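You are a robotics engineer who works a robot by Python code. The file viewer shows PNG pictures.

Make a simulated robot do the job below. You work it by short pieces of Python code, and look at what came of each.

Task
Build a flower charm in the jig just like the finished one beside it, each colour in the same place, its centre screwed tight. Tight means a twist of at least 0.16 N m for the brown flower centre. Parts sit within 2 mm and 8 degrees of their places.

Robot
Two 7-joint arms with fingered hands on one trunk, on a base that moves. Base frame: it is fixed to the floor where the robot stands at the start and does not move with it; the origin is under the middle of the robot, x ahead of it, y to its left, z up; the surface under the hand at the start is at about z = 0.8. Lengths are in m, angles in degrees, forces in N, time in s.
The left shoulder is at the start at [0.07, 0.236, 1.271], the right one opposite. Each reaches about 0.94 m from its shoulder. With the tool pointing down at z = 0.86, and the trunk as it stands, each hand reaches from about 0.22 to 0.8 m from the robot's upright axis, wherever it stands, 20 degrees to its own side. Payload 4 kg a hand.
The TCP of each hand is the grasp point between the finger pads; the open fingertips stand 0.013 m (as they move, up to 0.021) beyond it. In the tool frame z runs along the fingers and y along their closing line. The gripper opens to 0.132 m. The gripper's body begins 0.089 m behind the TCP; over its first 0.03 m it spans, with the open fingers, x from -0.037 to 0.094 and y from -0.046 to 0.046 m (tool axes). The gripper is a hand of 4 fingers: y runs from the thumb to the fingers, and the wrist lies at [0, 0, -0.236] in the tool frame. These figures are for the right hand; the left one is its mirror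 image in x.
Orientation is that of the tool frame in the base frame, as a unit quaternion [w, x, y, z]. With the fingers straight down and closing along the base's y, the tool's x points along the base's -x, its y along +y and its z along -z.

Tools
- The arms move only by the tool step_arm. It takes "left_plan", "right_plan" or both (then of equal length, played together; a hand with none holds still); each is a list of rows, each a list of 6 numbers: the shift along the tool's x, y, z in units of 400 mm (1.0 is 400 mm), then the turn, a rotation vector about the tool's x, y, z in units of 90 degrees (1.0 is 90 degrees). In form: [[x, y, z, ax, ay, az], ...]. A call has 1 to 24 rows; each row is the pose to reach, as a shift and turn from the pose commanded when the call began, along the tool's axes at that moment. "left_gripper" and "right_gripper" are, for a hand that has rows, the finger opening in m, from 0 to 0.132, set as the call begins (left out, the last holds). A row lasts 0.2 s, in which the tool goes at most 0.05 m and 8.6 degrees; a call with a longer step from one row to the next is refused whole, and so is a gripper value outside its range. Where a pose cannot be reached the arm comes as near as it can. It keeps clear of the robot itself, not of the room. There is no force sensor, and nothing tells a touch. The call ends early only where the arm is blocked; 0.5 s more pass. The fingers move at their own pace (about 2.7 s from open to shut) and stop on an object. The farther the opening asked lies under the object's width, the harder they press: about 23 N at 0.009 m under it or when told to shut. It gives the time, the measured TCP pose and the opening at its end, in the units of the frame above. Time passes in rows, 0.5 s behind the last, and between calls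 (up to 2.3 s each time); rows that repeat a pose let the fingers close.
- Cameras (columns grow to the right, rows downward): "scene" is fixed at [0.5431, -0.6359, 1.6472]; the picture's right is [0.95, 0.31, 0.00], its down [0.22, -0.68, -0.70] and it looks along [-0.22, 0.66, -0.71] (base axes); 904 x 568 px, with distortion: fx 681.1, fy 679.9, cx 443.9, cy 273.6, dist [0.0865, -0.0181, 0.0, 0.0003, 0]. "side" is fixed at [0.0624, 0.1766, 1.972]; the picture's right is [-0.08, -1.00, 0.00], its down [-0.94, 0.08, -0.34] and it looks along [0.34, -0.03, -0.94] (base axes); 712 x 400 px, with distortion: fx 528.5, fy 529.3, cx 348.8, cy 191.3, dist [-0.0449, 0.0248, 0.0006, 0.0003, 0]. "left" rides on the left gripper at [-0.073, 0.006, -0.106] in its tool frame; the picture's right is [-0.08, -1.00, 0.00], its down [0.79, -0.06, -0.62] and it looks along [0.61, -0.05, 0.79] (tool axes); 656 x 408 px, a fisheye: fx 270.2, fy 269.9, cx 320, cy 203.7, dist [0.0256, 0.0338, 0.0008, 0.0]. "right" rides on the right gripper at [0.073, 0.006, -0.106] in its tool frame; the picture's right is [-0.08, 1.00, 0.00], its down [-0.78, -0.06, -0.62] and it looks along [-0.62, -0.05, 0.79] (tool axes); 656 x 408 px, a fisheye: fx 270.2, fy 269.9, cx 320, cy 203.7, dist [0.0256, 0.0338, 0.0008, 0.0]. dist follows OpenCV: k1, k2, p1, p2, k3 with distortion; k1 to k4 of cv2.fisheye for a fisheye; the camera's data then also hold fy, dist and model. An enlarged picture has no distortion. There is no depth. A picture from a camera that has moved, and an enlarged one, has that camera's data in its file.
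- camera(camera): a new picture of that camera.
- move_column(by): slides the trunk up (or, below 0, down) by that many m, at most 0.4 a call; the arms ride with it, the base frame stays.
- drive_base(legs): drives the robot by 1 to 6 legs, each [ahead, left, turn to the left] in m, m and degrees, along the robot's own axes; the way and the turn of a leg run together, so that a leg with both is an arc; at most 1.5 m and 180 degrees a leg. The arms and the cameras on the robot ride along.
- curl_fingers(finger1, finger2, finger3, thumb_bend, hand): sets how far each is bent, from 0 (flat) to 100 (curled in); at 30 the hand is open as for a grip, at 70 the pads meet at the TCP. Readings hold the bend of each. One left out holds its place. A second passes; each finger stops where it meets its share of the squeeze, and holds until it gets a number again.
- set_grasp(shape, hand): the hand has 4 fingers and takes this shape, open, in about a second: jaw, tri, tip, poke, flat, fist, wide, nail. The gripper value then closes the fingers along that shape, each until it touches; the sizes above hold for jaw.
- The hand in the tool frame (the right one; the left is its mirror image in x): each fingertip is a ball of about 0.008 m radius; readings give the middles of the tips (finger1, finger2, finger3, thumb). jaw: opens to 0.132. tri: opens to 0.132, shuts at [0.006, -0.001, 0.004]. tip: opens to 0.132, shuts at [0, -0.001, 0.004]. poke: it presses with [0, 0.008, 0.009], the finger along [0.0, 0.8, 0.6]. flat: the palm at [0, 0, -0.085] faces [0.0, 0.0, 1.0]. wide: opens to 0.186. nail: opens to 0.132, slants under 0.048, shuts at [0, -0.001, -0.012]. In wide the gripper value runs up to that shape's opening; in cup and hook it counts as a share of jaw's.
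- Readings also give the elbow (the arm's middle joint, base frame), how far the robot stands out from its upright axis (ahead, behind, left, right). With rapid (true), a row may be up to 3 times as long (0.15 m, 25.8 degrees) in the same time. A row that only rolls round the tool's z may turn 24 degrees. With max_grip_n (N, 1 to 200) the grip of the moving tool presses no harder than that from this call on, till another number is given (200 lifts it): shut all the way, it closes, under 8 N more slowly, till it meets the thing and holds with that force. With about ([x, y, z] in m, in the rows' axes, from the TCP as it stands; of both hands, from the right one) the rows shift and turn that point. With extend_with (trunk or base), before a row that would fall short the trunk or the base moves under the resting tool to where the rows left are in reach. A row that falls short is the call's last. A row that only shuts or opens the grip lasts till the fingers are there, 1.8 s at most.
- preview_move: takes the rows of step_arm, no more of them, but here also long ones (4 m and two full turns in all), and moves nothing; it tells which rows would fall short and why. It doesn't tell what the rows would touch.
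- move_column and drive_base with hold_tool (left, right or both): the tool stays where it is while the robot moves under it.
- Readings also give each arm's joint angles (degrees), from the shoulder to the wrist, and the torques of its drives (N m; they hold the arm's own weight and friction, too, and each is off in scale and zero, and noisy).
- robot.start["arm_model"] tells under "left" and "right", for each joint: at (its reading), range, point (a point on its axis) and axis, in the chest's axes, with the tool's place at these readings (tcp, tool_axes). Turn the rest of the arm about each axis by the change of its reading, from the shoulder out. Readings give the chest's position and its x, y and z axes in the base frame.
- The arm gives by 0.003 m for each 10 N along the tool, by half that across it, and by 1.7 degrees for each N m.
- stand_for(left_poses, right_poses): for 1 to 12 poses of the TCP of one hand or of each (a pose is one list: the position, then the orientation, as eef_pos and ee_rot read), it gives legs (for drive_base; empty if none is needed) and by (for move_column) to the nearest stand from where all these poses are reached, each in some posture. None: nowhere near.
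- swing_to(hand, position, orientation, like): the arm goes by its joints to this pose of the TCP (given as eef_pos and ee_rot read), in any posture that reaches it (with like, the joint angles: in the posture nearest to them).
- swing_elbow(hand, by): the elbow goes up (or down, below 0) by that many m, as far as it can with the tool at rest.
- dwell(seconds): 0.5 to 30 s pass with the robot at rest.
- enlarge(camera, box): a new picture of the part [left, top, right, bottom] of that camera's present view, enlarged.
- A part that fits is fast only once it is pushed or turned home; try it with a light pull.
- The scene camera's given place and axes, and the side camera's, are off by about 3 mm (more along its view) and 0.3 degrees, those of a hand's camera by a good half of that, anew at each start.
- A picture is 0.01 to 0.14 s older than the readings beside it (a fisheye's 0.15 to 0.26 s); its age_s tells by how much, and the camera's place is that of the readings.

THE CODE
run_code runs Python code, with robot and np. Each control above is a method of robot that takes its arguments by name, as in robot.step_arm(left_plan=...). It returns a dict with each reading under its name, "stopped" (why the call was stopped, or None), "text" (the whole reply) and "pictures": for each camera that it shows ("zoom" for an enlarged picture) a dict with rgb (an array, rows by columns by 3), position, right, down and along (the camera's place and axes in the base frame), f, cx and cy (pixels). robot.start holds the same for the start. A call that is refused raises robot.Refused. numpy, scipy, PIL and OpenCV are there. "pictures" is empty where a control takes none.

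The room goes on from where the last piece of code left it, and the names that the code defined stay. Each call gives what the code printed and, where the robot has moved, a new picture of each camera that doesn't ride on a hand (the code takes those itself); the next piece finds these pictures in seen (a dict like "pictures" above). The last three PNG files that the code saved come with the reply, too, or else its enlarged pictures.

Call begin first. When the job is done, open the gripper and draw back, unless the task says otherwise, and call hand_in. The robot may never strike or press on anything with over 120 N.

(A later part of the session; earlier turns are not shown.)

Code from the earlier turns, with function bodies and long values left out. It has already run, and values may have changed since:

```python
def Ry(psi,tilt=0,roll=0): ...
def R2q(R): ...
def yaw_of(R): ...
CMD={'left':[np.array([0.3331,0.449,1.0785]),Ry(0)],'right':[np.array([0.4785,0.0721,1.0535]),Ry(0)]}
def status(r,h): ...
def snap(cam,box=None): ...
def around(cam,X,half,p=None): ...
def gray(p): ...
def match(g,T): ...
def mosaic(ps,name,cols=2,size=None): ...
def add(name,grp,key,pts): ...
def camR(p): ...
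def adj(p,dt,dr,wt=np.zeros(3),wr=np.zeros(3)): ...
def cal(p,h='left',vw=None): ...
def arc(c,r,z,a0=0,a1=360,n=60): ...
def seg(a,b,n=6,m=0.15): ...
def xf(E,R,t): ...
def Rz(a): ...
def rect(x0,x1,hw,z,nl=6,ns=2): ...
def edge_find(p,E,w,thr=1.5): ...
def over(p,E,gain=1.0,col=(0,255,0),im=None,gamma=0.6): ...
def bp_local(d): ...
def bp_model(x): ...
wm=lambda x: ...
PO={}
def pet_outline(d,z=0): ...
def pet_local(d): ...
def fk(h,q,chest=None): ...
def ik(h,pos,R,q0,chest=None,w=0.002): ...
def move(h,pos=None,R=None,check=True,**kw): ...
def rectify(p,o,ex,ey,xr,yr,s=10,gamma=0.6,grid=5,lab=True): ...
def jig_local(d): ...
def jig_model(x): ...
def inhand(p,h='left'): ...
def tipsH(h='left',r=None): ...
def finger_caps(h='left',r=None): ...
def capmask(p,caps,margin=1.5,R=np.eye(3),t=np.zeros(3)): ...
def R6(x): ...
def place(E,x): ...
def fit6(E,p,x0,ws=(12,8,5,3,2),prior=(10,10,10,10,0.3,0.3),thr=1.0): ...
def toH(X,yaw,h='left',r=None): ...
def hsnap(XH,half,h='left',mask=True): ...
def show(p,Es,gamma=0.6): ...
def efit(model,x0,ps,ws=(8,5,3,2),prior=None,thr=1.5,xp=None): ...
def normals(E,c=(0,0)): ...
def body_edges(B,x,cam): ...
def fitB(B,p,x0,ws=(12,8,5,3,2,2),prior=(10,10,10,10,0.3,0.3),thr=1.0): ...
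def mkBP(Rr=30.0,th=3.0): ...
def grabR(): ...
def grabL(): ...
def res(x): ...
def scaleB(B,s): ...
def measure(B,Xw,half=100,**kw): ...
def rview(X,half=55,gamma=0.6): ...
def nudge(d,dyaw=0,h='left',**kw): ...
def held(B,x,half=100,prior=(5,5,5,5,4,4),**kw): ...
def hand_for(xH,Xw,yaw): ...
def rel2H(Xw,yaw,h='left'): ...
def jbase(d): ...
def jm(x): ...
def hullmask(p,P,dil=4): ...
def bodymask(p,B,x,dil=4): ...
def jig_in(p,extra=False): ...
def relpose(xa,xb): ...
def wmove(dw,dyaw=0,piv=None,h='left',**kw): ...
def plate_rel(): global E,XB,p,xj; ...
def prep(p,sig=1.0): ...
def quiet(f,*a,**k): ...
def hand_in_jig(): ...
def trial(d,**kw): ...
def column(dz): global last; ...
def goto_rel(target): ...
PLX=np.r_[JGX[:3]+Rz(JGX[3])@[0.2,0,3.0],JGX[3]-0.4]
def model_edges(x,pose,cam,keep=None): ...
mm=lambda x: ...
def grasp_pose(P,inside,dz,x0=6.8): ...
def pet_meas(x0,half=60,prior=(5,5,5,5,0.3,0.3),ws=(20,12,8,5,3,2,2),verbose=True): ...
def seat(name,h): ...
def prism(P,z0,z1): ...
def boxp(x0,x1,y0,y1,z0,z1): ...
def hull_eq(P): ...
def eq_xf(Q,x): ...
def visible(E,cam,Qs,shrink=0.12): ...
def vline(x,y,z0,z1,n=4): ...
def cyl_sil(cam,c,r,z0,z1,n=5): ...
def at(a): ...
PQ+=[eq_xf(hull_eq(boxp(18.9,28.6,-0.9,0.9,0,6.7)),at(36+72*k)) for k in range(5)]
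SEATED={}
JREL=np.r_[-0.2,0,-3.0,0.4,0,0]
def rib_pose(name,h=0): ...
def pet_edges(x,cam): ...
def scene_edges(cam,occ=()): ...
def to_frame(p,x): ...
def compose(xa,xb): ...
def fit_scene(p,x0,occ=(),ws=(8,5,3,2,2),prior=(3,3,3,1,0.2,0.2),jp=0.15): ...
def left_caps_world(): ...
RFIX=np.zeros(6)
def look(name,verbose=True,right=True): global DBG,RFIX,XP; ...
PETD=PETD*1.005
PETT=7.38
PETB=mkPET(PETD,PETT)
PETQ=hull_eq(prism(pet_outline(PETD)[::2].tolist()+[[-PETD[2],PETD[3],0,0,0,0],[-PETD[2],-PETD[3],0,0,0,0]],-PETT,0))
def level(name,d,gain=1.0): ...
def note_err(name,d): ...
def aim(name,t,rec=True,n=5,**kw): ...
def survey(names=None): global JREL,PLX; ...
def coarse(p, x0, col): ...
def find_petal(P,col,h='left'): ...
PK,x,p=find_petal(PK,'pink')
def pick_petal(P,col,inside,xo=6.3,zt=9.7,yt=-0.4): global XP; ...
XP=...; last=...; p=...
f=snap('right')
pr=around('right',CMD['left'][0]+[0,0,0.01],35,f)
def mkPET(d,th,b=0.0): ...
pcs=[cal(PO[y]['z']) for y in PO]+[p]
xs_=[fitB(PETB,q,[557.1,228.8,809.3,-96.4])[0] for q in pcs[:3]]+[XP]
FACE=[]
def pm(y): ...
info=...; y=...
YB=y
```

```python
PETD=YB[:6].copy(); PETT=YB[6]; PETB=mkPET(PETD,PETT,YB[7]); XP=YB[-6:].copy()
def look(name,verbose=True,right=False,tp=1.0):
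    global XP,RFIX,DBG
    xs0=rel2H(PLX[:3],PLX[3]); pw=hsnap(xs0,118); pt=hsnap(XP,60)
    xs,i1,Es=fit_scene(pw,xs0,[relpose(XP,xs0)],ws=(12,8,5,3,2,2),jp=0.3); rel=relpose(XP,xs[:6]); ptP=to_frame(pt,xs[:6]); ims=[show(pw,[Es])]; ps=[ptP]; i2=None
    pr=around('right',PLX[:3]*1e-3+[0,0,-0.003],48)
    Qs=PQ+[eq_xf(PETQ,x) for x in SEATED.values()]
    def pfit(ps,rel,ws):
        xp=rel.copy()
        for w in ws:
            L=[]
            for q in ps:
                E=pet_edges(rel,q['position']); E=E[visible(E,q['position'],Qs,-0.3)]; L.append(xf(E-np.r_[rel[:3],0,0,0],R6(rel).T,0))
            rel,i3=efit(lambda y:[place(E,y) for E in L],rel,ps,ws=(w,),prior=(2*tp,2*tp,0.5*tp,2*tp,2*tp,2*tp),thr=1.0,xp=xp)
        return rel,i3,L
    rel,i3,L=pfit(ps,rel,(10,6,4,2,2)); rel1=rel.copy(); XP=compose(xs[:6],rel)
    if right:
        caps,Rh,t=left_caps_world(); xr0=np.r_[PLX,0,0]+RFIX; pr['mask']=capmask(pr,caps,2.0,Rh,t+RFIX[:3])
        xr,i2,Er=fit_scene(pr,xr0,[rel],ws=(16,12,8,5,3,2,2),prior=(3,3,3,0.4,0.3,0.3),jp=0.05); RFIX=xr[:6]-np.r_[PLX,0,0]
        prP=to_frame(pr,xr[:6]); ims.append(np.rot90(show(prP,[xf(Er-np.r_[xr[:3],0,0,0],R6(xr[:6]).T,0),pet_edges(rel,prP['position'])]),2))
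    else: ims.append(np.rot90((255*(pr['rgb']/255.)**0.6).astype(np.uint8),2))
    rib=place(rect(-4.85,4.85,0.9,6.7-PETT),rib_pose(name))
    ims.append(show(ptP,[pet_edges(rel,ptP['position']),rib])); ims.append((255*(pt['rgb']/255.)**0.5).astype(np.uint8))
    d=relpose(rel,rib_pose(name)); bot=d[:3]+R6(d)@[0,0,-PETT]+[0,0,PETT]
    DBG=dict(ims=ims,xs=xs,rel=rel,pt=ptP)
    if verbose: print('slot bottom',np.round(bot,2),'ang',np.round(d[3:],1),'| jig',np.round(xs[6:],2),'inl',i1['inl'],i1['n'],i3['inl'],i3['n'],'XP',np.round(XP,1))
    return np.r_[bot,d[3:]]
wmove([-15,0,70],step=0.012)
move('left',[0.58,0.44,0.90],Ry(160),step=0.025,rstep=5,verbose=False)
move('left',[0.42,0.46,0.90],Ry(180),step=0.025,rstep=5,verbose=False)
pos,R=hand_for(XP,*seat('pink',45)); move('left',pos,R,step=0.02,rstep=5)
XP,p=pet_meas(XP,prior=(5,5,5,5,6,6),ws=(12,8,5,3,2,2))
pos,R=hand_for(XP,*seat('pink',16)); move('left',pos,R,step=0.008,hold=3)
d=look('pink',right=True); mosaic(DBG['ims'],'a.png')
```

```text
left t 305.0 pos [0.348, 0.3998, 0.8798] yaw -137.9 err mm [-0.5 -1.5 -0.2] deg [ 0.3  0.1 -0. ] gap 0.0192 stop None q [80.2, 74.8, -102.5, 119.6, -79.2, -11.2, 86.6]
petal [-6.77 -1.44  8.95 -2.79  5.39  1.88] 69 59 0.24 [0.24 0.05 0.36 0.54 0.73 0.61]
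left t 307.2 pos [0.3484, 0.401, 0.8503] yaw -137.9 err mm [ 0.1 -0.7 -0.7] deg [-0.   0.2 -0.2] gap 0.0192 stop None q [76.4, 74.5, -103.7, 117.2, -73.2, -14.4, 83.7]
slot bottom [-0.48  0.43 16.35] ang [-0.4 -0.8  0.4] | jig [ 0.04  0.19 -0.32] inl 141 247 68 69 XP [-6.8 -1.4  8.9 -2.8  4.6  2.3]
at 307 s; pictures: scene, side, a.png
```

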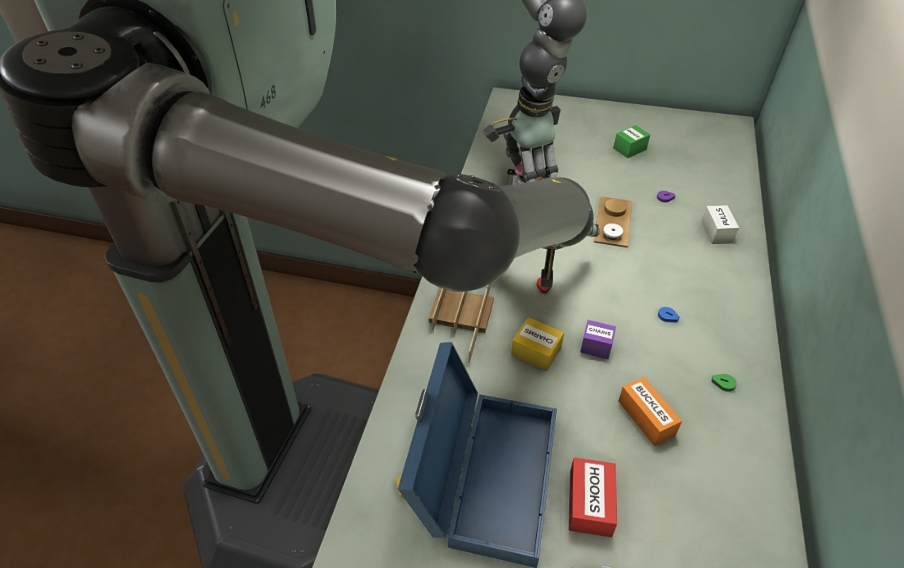

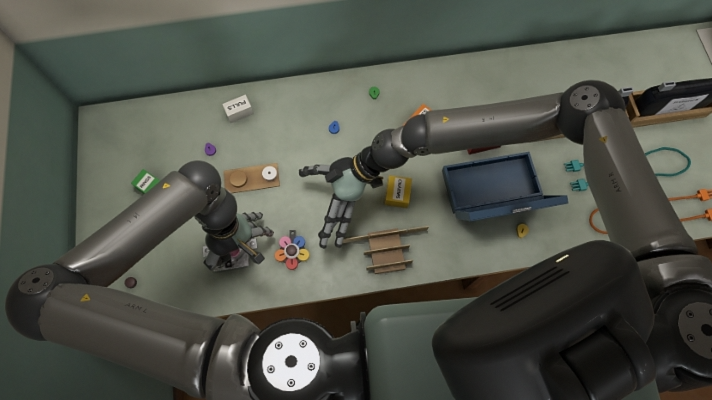

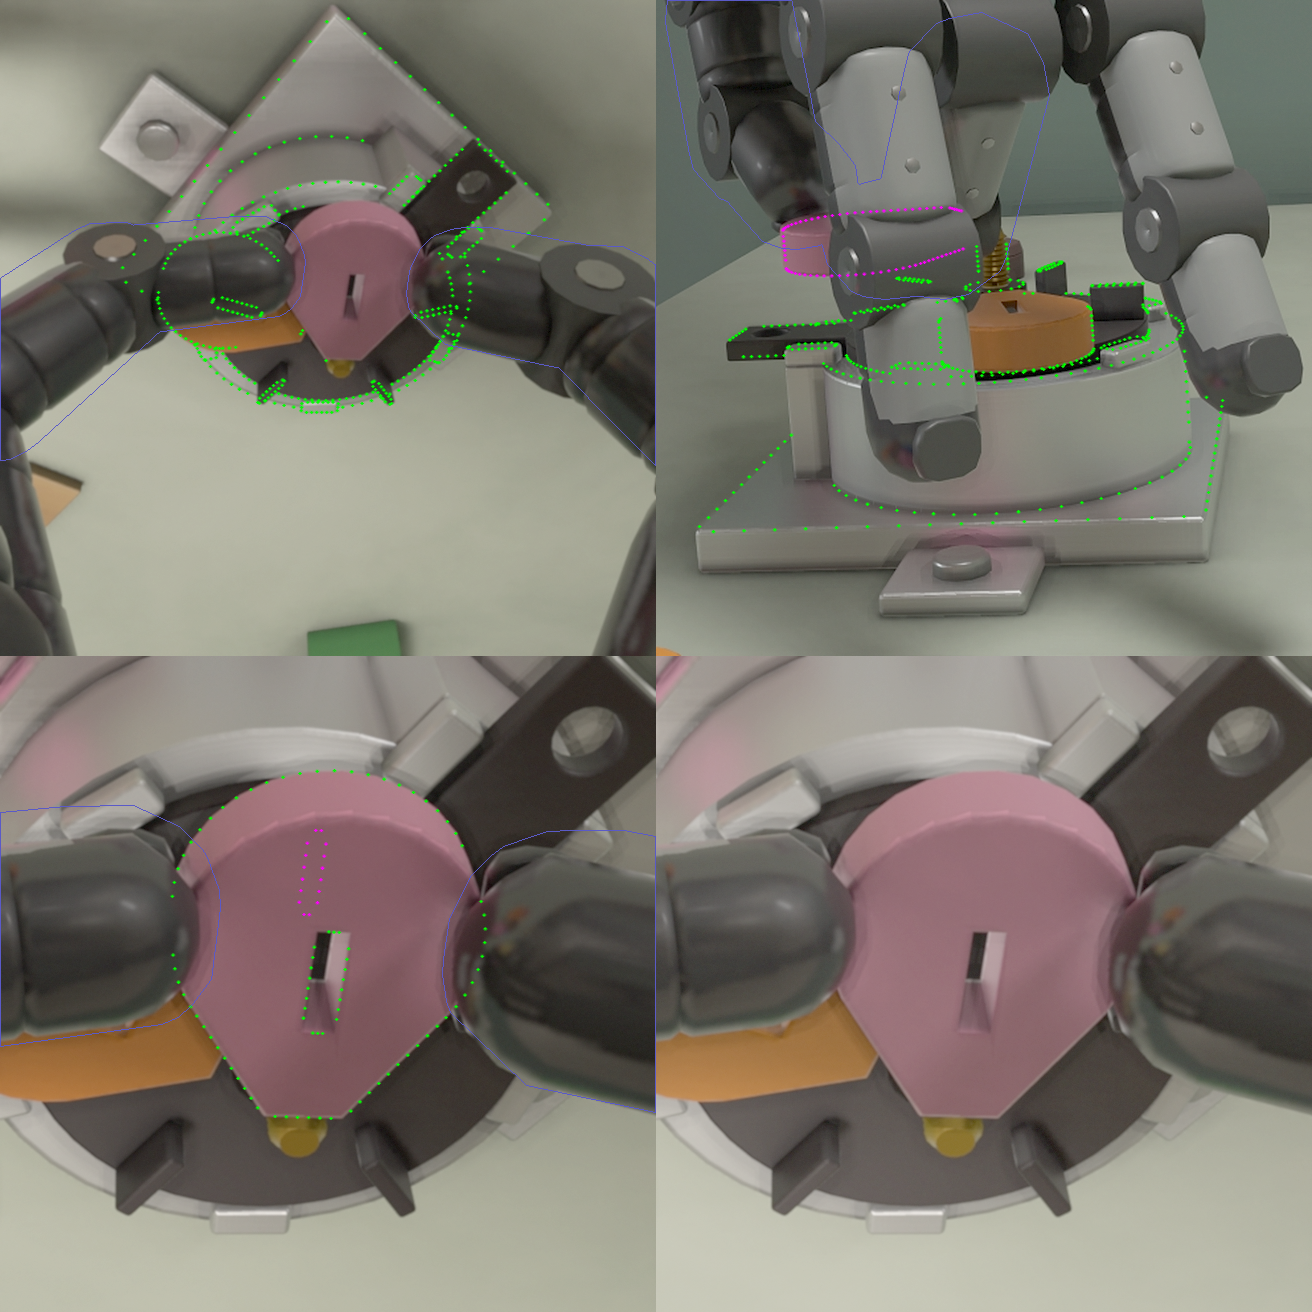

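```python
def fit_scene(p,x0,occ=(),ws=(8,5,3,2,2),prior=(3,3,3,1,0.2,0.2),jp=0.15):
    xp=np.r_[x0,0,0,0]; x=xp.copy(); ps=[p]+([p['also']] if 'also' in p else [])
    for w in ws:
        EP,EJ=scene_edges(to_frame(p,x[:6])['position'],occ)
        m=lambda y:place(np.r_[EP,place(EJ,JREL+[y[6],y[7],0,y[8],0,0])],y[:6])
        x,info=efit(m,x,ps if w<=5 else ps[:1],ws=(w,),prior=list(prior)+[jp,jp,2*jp],thr=1.0,xp=xp)
    return x,info,m(x)
import inspect
_hs=hsnap
def look(name,verbose=True,right=False,tp=1.0):
    global XP,RFIX,DBG
    xs0=rel2H(PLX[:3],PLX[3]); pw=hsnap(xs0,118); pt=hsnap(XP,60); pw['also']=pt
    xs,i1,Es=fit_scene(pw,xs0,[relpose(XP,xs0)],ws=(12,8,5,3,2,2),jp=0.3); rel=relpose(XP,xs[:6]); ptP=to_frame(pt,xs[:6]); ims=[show(pw,[Es])]; ps=[ptP]
    pr=around('right',PLX[:3]*1e-3+[0,0,-0.003],48)
    Qs=PQ+[eq_xf(PETQ,x) for x in SEATED.values()]; xp=rel.copy()
    for w in (10,6,4,2,2):
        E=pet_edges(rel,ptP['position']); E=E[visible(E,ptP['position'],Qs,-0.3)]; L=xf(E-np.r_[rel[:3],0,0,0],R6(rel).T,0)
        rel,i3=efit(lambda y:place(L,y),rel,ps,ws=(w,),prior=(2*tp,2*tp,0.5*tp,2*tp,2*tp,2*tp),thr=1.0,xp=xp)
    XP=compose(xs[:6],rel)
    if right:
        caps,Rh,t=left_caps_world(); T=tipsH(); caps=caps+[(T[i],np.array([T[i][0],45,70]),10) for i in (0,2)]; xr0=np.r_[PLX,0,0]+RFIX; pr['mask']=capmask(pr,caps,2.0,Rh,t+RFIX[:3])
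        xr,i2,Er=fit_scene(pr,xr0,[rel],ws=(16,12,8,5,3,2,2),prior=(3,3,3,0.4,0.3,0.3),jp=0.05); RFIX=xr[:6]-np.r_[PLX,0,0]
        prP=to_frame(pr,xr[:6]); ims.append(np.rot90(show(prP,[xf(Er-np.r_[xr[:3],0,0,0],R6(xr[:6]).T,0),pet_edges(rel,prP['position'])]),2))
    else: ims.append(np.rot90((255*(pr['rgb']/255.)**0.6).astype(np.uint8),2))
    rib=place(rect(-4.85,4.85,0.9,6.7-PETT),rib_pose(name))
    ims.append(show(pt,[place(pet_edges(rel,ptP['position']),xs[:6]),place(rib,xs[:6]),Es])); ims.append((255*(pt['rgb']/255.)**0.5).astype(np.uint8))
    d=relpose(rel,rib_pose(name)); bot=d[:3]+R6(d)@[0,0,-PETT]+[0,0,PETT]
    DBG=dict(ims=ims,xs=xs,rel=rel,pt=ptP)
    if verbose: print('slot bottom',np.round(bot,2),'ang',np.round(d[3:],1),'| jig',np.round(xs[6:],2),'inl',i1['inl'],i1['n'],i3['inl'],i3['n'],'XP',np.round(XP,1))
    return np.r_[bot,d[3:]]
ER=[]; d=look('pink'); level('pink',d); d=look('pink'); note_err('pink',d)
for z in (12,10.3,8.6): d=aim('pink',[0,0,z])
mosaic(DBG['ims'],'a.png')
```

```text
slot bottom [-0.11  0.62 16.6 ] ang [-0.6 -0.9  0.5] | jig [-0.01  0.29 -0.61] inl 256 436 68 69 XP [-6.8 -1.4  8.9 -2.8  4.5  2.3]
slot bottom [-0.51 -0.18 17.37] ang [0.1 2.2 0. ] | jig [ 0.07  0.49 -0.3 ] inl 260 451 66 68 XP [-6.9 -2.2  8.9 -2.8  6.7  2.4]
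[0, 0, 12] -> slot bottom [-0.46  0.8  12.47] ang [-0.   2.6  0.1] | jig [ 0.04  0.24 -0.78] inl 255 453 65 68 XP [-6.9 -2.2  8.9 -2.8  7.   2.5]
[0, 0, 10.3] -> slot bottom [ 0.14 -0.02 10.26] ang [-0.2  2.6  0.2] | jig [ 0.12  0.26 -0.82] inl 269 464 61 68 XP [-6.8 -2.2  8.9 -2.8  7.1  2.5]
[0, 0, 8.6] -> slot bottom [ 0.72 -0.09  7.38] ang [-0.3  2.6  0.2] | jig [ 0.12  0.3  -0.88] inl 274 488 66 68 XP [-6.9 -2.2  8.9 -2.8  7.1  2.5]
at 311 s; pictures: scene, side, a.png
```

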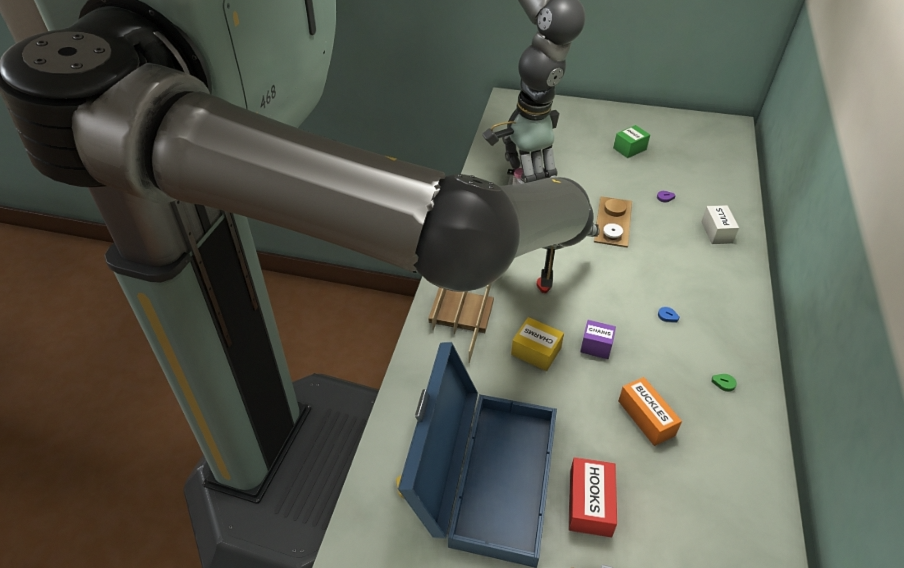

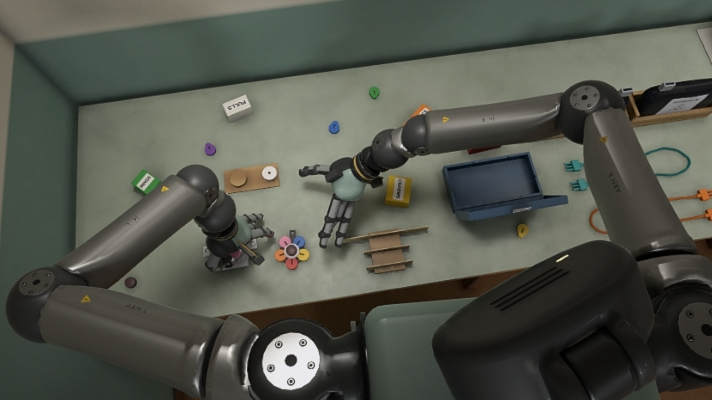

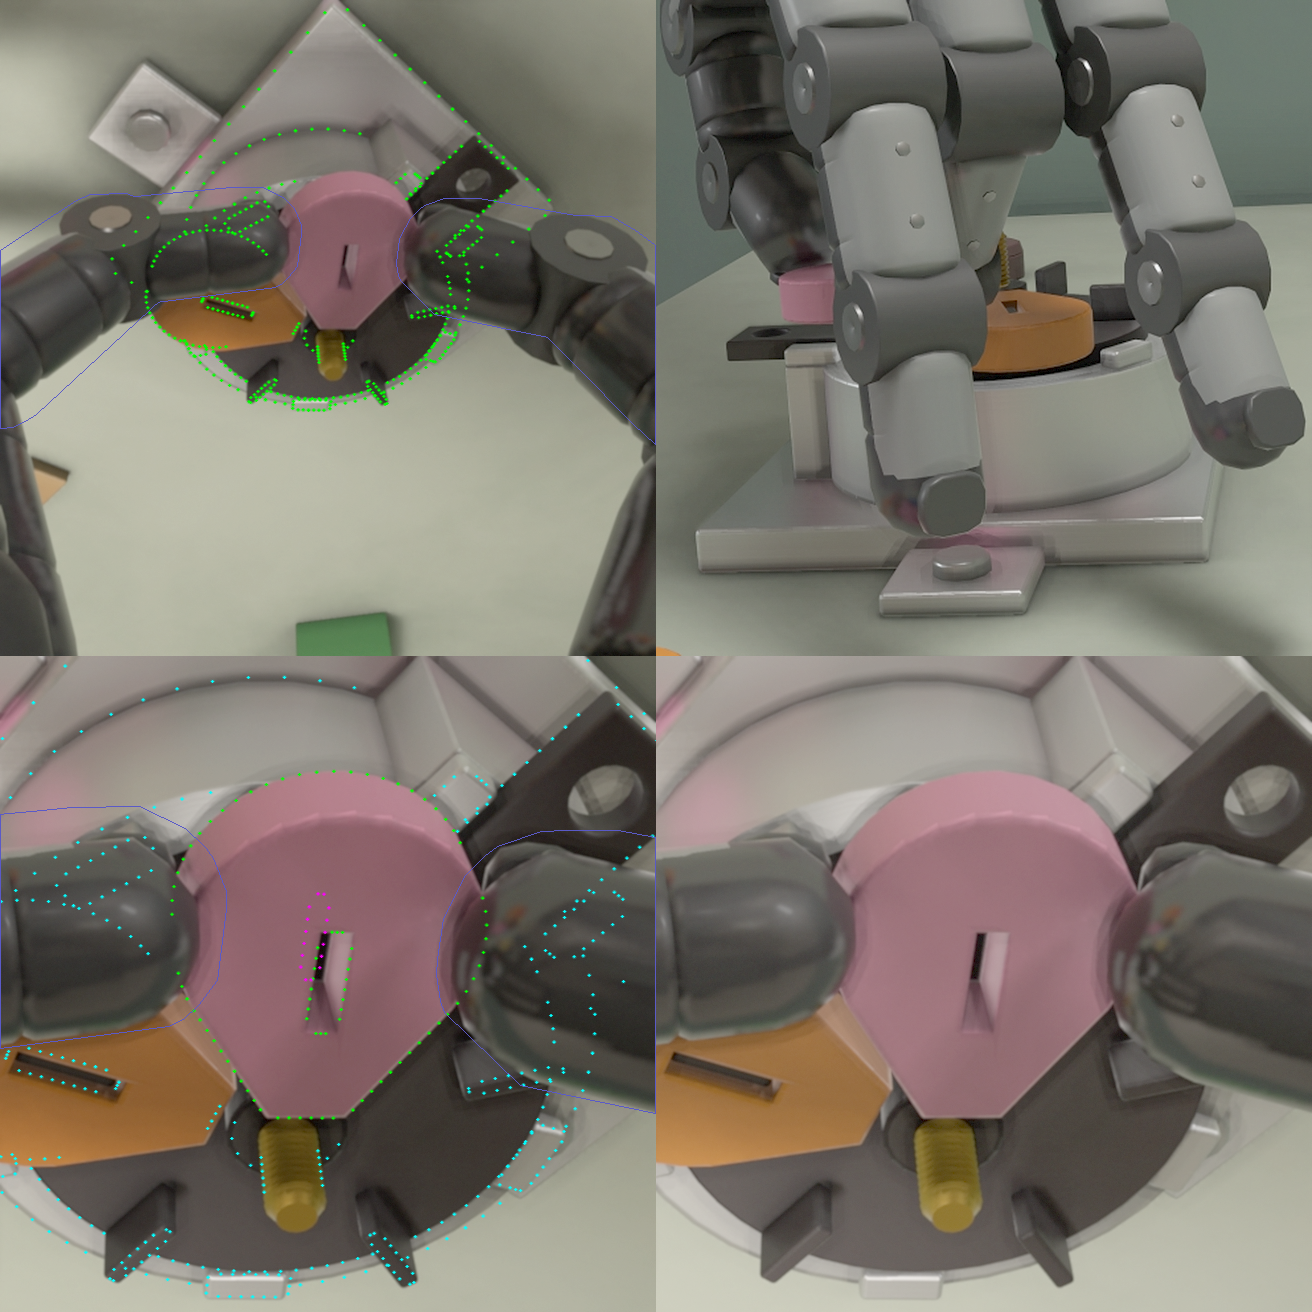

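```python
d=aim('pink',[0,0,9.0]); c0=CMD['left'][0].copy(); level('pink',d*[1,1,1,1,0.6,1]); ER=[e-(CMD['left'][0]-c0)*1000 for e in ER]
d=look('pink'); note_err('pink',d)
d=aim('pink',[0,0,7.8])
d=aim('pink',[0,0,5.8],rec=False)
mosaic(DBG['ims'],'a.png')
```

```text
[0, 0, 9.0] -> slot bottom [0.82 0.39 8.33] ang [-0.3  2.5  0.3] | jig [ 0.09  0.32 -0.91] inl 276 485 63 68 XP [-6.9 -2.2  8.9 -2.8  7.1  2.5]
slot bottom [0.15 0.1  9.63] ang [ 0.4  1.2 -0.1] | jig [ 0.03  0.22 -0.78] inl 248 468 63 68 XP [-6.8 -2.2  8.9 -2.9  7.1  2.5]
[0, 0, 7.8] -> slot bottom [ 0.53 -0.78  8.26] ang [ 0.3  1.1 -0. ] | jig [ 0.11  0.32 -0.89] inl 256 467 62 68 XP [-6.9 -2.2  8.8 -2.9  7.   2.5]
[0, 0, 5.8] -> slot bottom [-0.3  -0.4   5.99] ang [-0.   1.   0.1] | jig [ 0.18  0.27 -1.19] inl 250 472 60 68 XP [-6.9 -2.2  8.8 -2.9  7.   2.6]
at 315 s; pictures: scene, side, a.png
```

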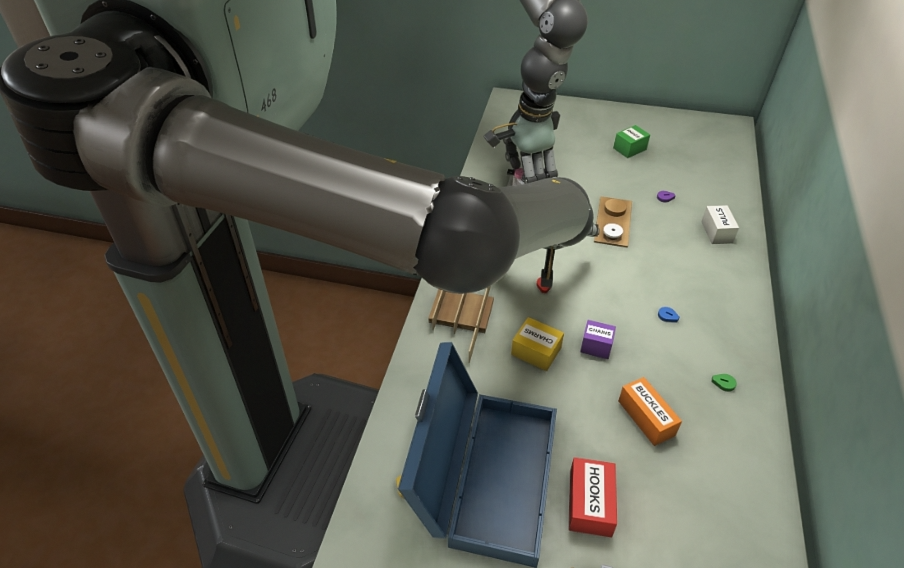

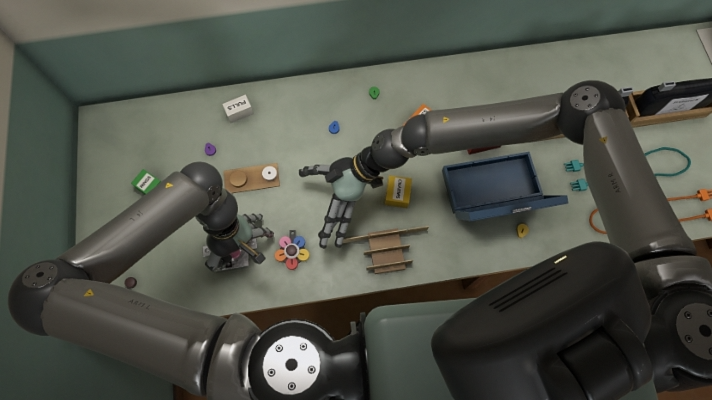

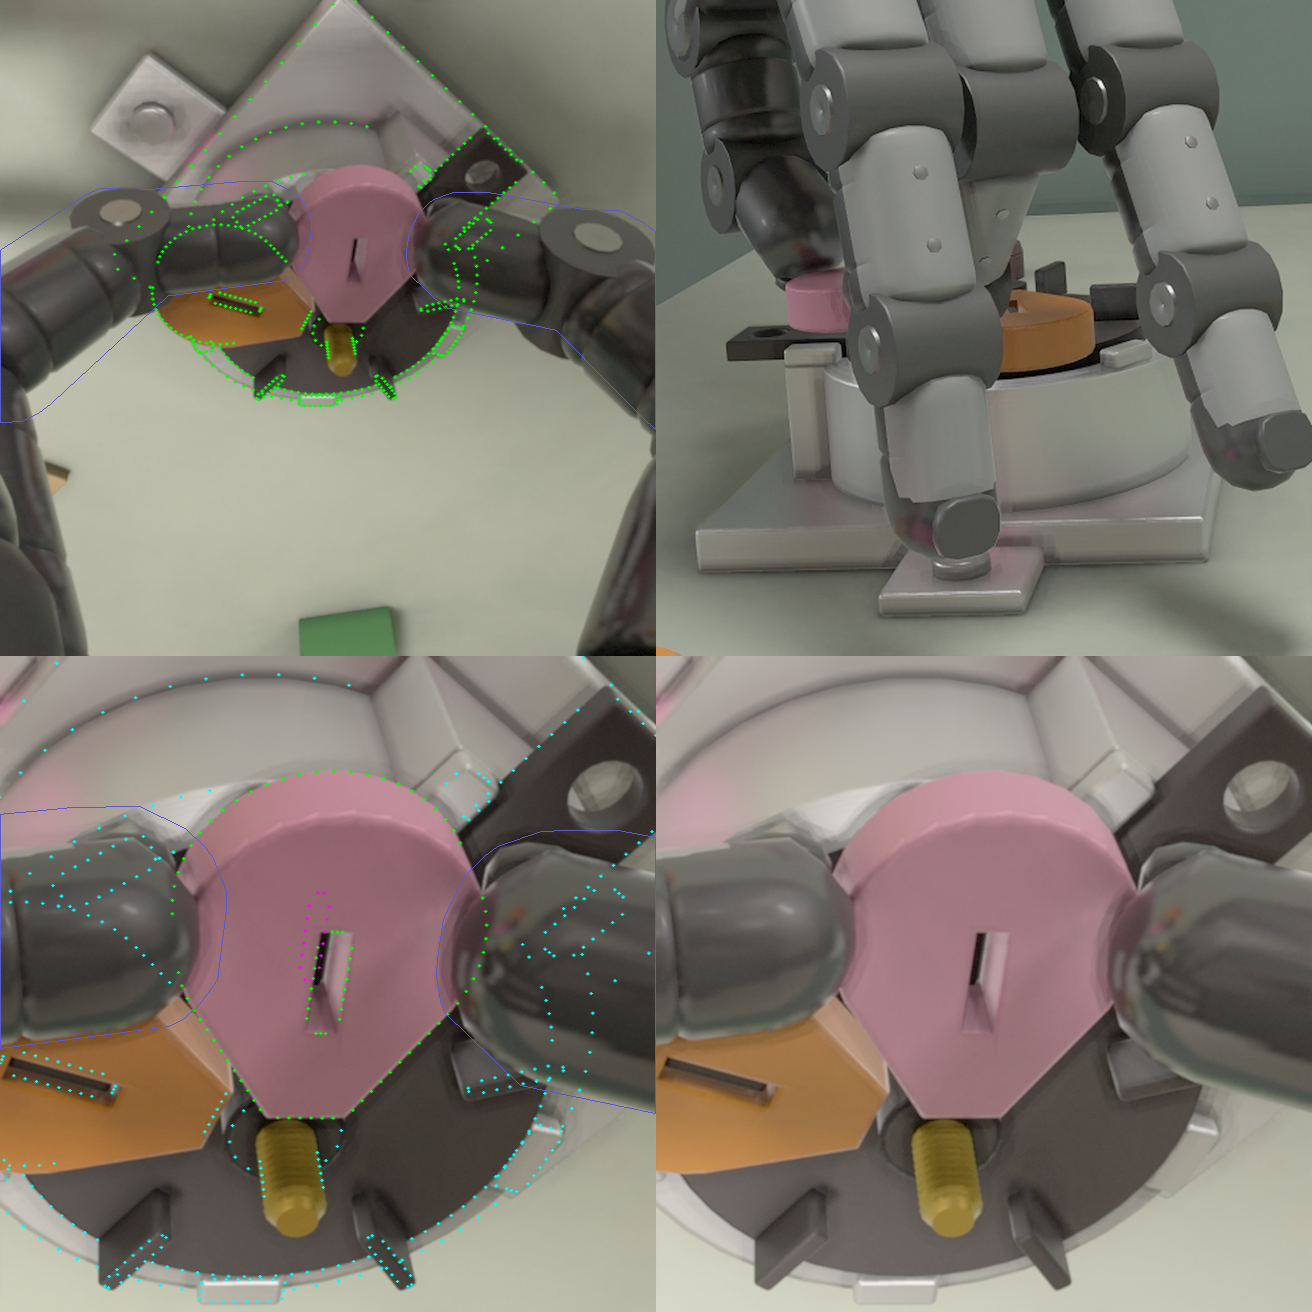

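```python
d=aim('pink',[0.1,0.1,3.2],rec=False); a=[DBG['ims'][1],DBG['ims'][3]]
mosaic(DBG['ims'],'a.png')
```

```text
[0.1, 0.1, 3.2] -> slot bottom [-0.5  -0.23  3.05] ang [-0.5 -2.   0.2] | jig [ 0.34  0.02 -1.1 ] inl 234 462 60 68 XP [-6.9 -1.2  8.9 -2.9  4.1  2.8]
at 316 s; pictures: scene, side, a.png
```

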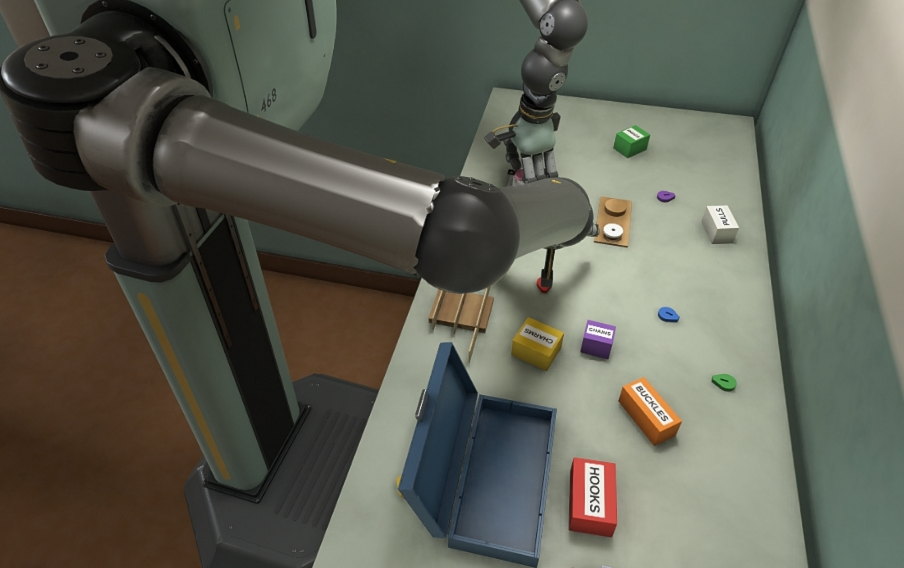

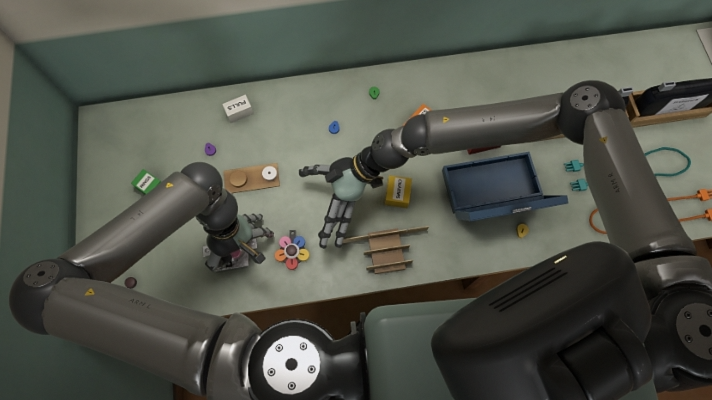

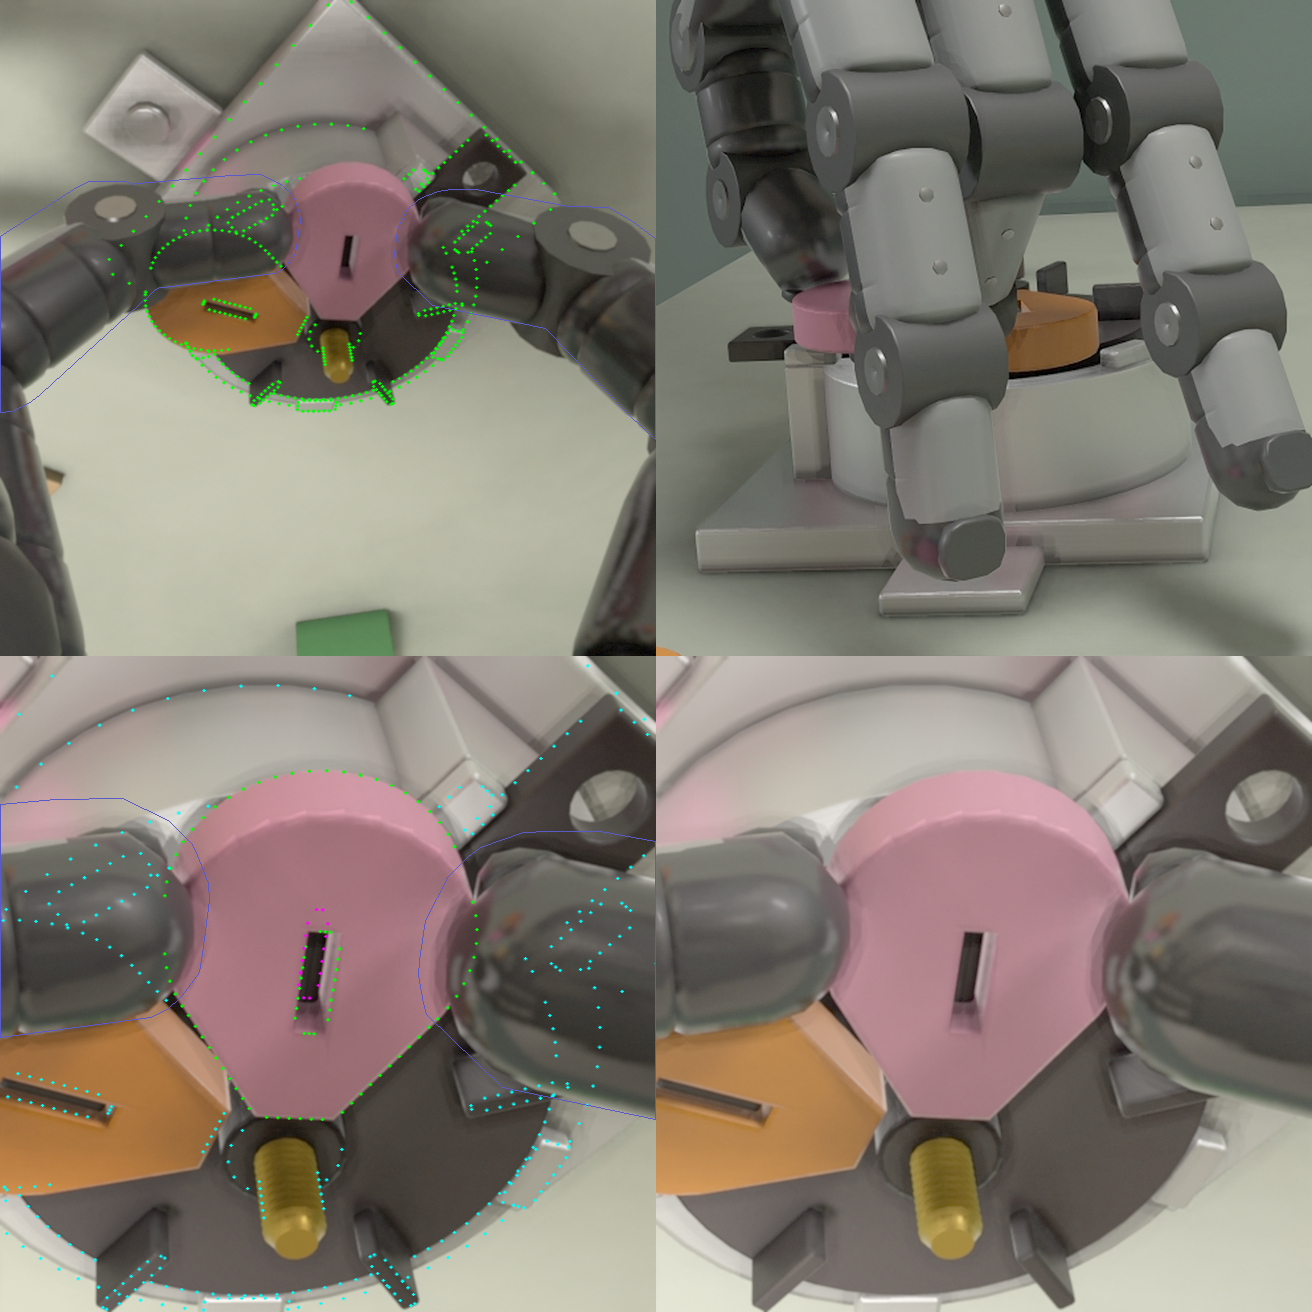

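```python
wmove(Rz(PLX[3]+36)@[0.8,0,-1.0])
move('left',grip=0.029,hold=8,verbose=False); print(tipsH()[[1,3]])
q=hsnap(XP,70)
wmove(Rz(PLX[3]+36)@[1.0,0,4],step=0.002); wmove([0,0,20],step=0.004)
SEATED['pink']=rib_pose('pink')
move('left',[0.372,0.422,0.88],Ry(219),grip=0.09,hold=8)
mosaic(survey()+[q],'a.png')
```

```text
[[ -0.2  23.2  10.4]
 [ -0.3 -24.4  12.7]]
left t 324.1 pos [0.3758, 0.4248, 0.8798] yaw -140.8 err mm [ 3.8  2.8 -0.2] deg [-0.2  0.2  0.2] gap 0.0896 stop None q [83.2, 80.8, -104.5, 117.1, -71.4, -10.4, 73.9]
JREL [-1.12  0.27 -3.   -0.91  0.    0.  ] PLX [371.1 422.5 836.4 185.3] 353 519
orange [-0.19  0.09  0.11 -0.15 -0.06  0.12] 86 88
pink [ 0.05  0.04  0.2  -1.3  -0.02 -0.12] 73 87
at 324 s; pictures: scene, side, a.png
```

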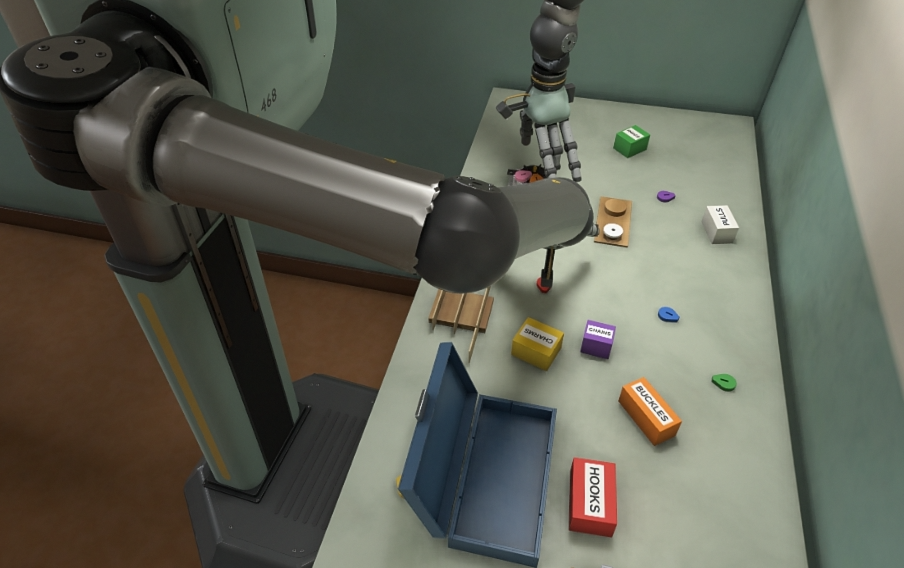

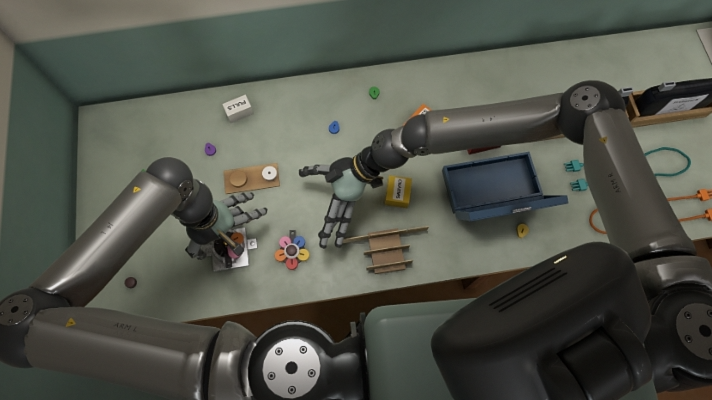

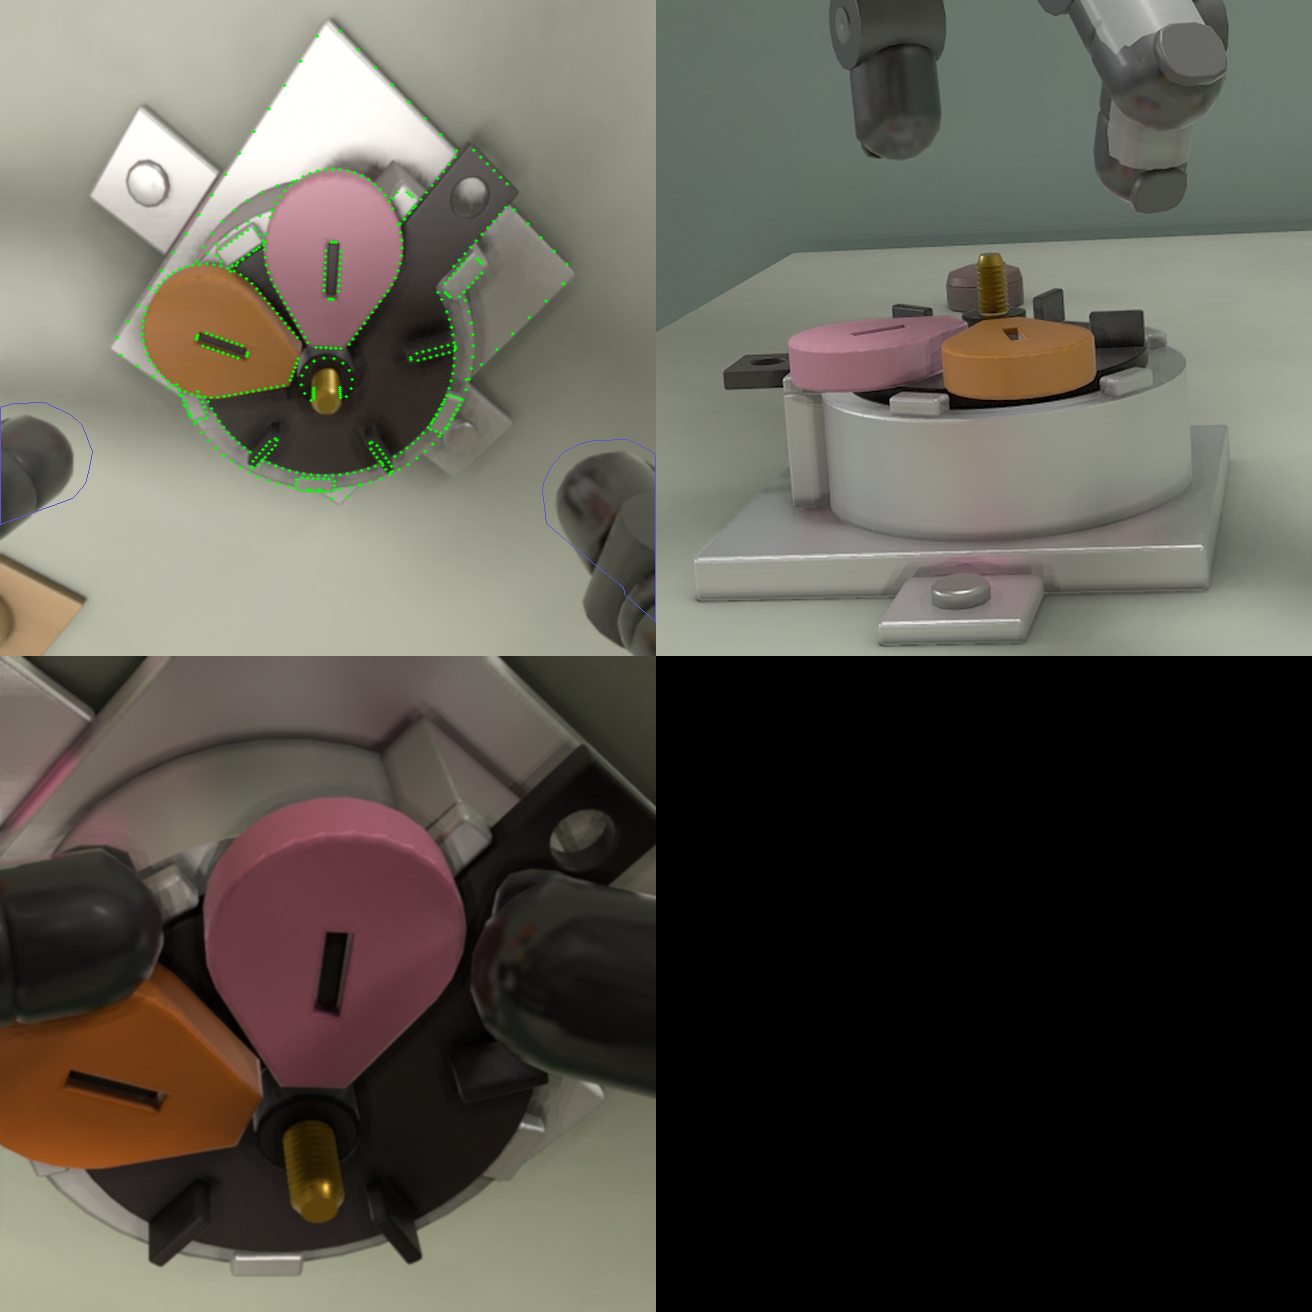

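```python
move('left',[0.47,0.45,0.90],Ry(180),grip=0.037)
f=snap('right'); tcp=np.array(last['left_eef_pos'])
a=around('right',tcp+[0,0,0.1],(110,110),f)
im=rectify(a,tcp,[1,0,0],[0,0,1],(-130,130),(-20,230),s=3,grid=10)
im2=rectify(robot.start['pictures']['scene'],[0.4787,0.0724,1.0534],[1,0,0],[0,0,1],(-130,130),(-20,230),s=3,grid=10)
mosaic([im,im2],'a.png')
```

```text
left t 325.6 pos [0.4723, 0.4491, 0.8991] yaw 179.7 err mm [ 2.3 -0.9 -0.9] deg [-0.3  0.2 -0.3] gap 0.0433 stop None q [83.6, 69.8, -100.0, 96.7, -74.4, -3.9, 26.2]
at 326 s; pictures: scene, side, a.png
```

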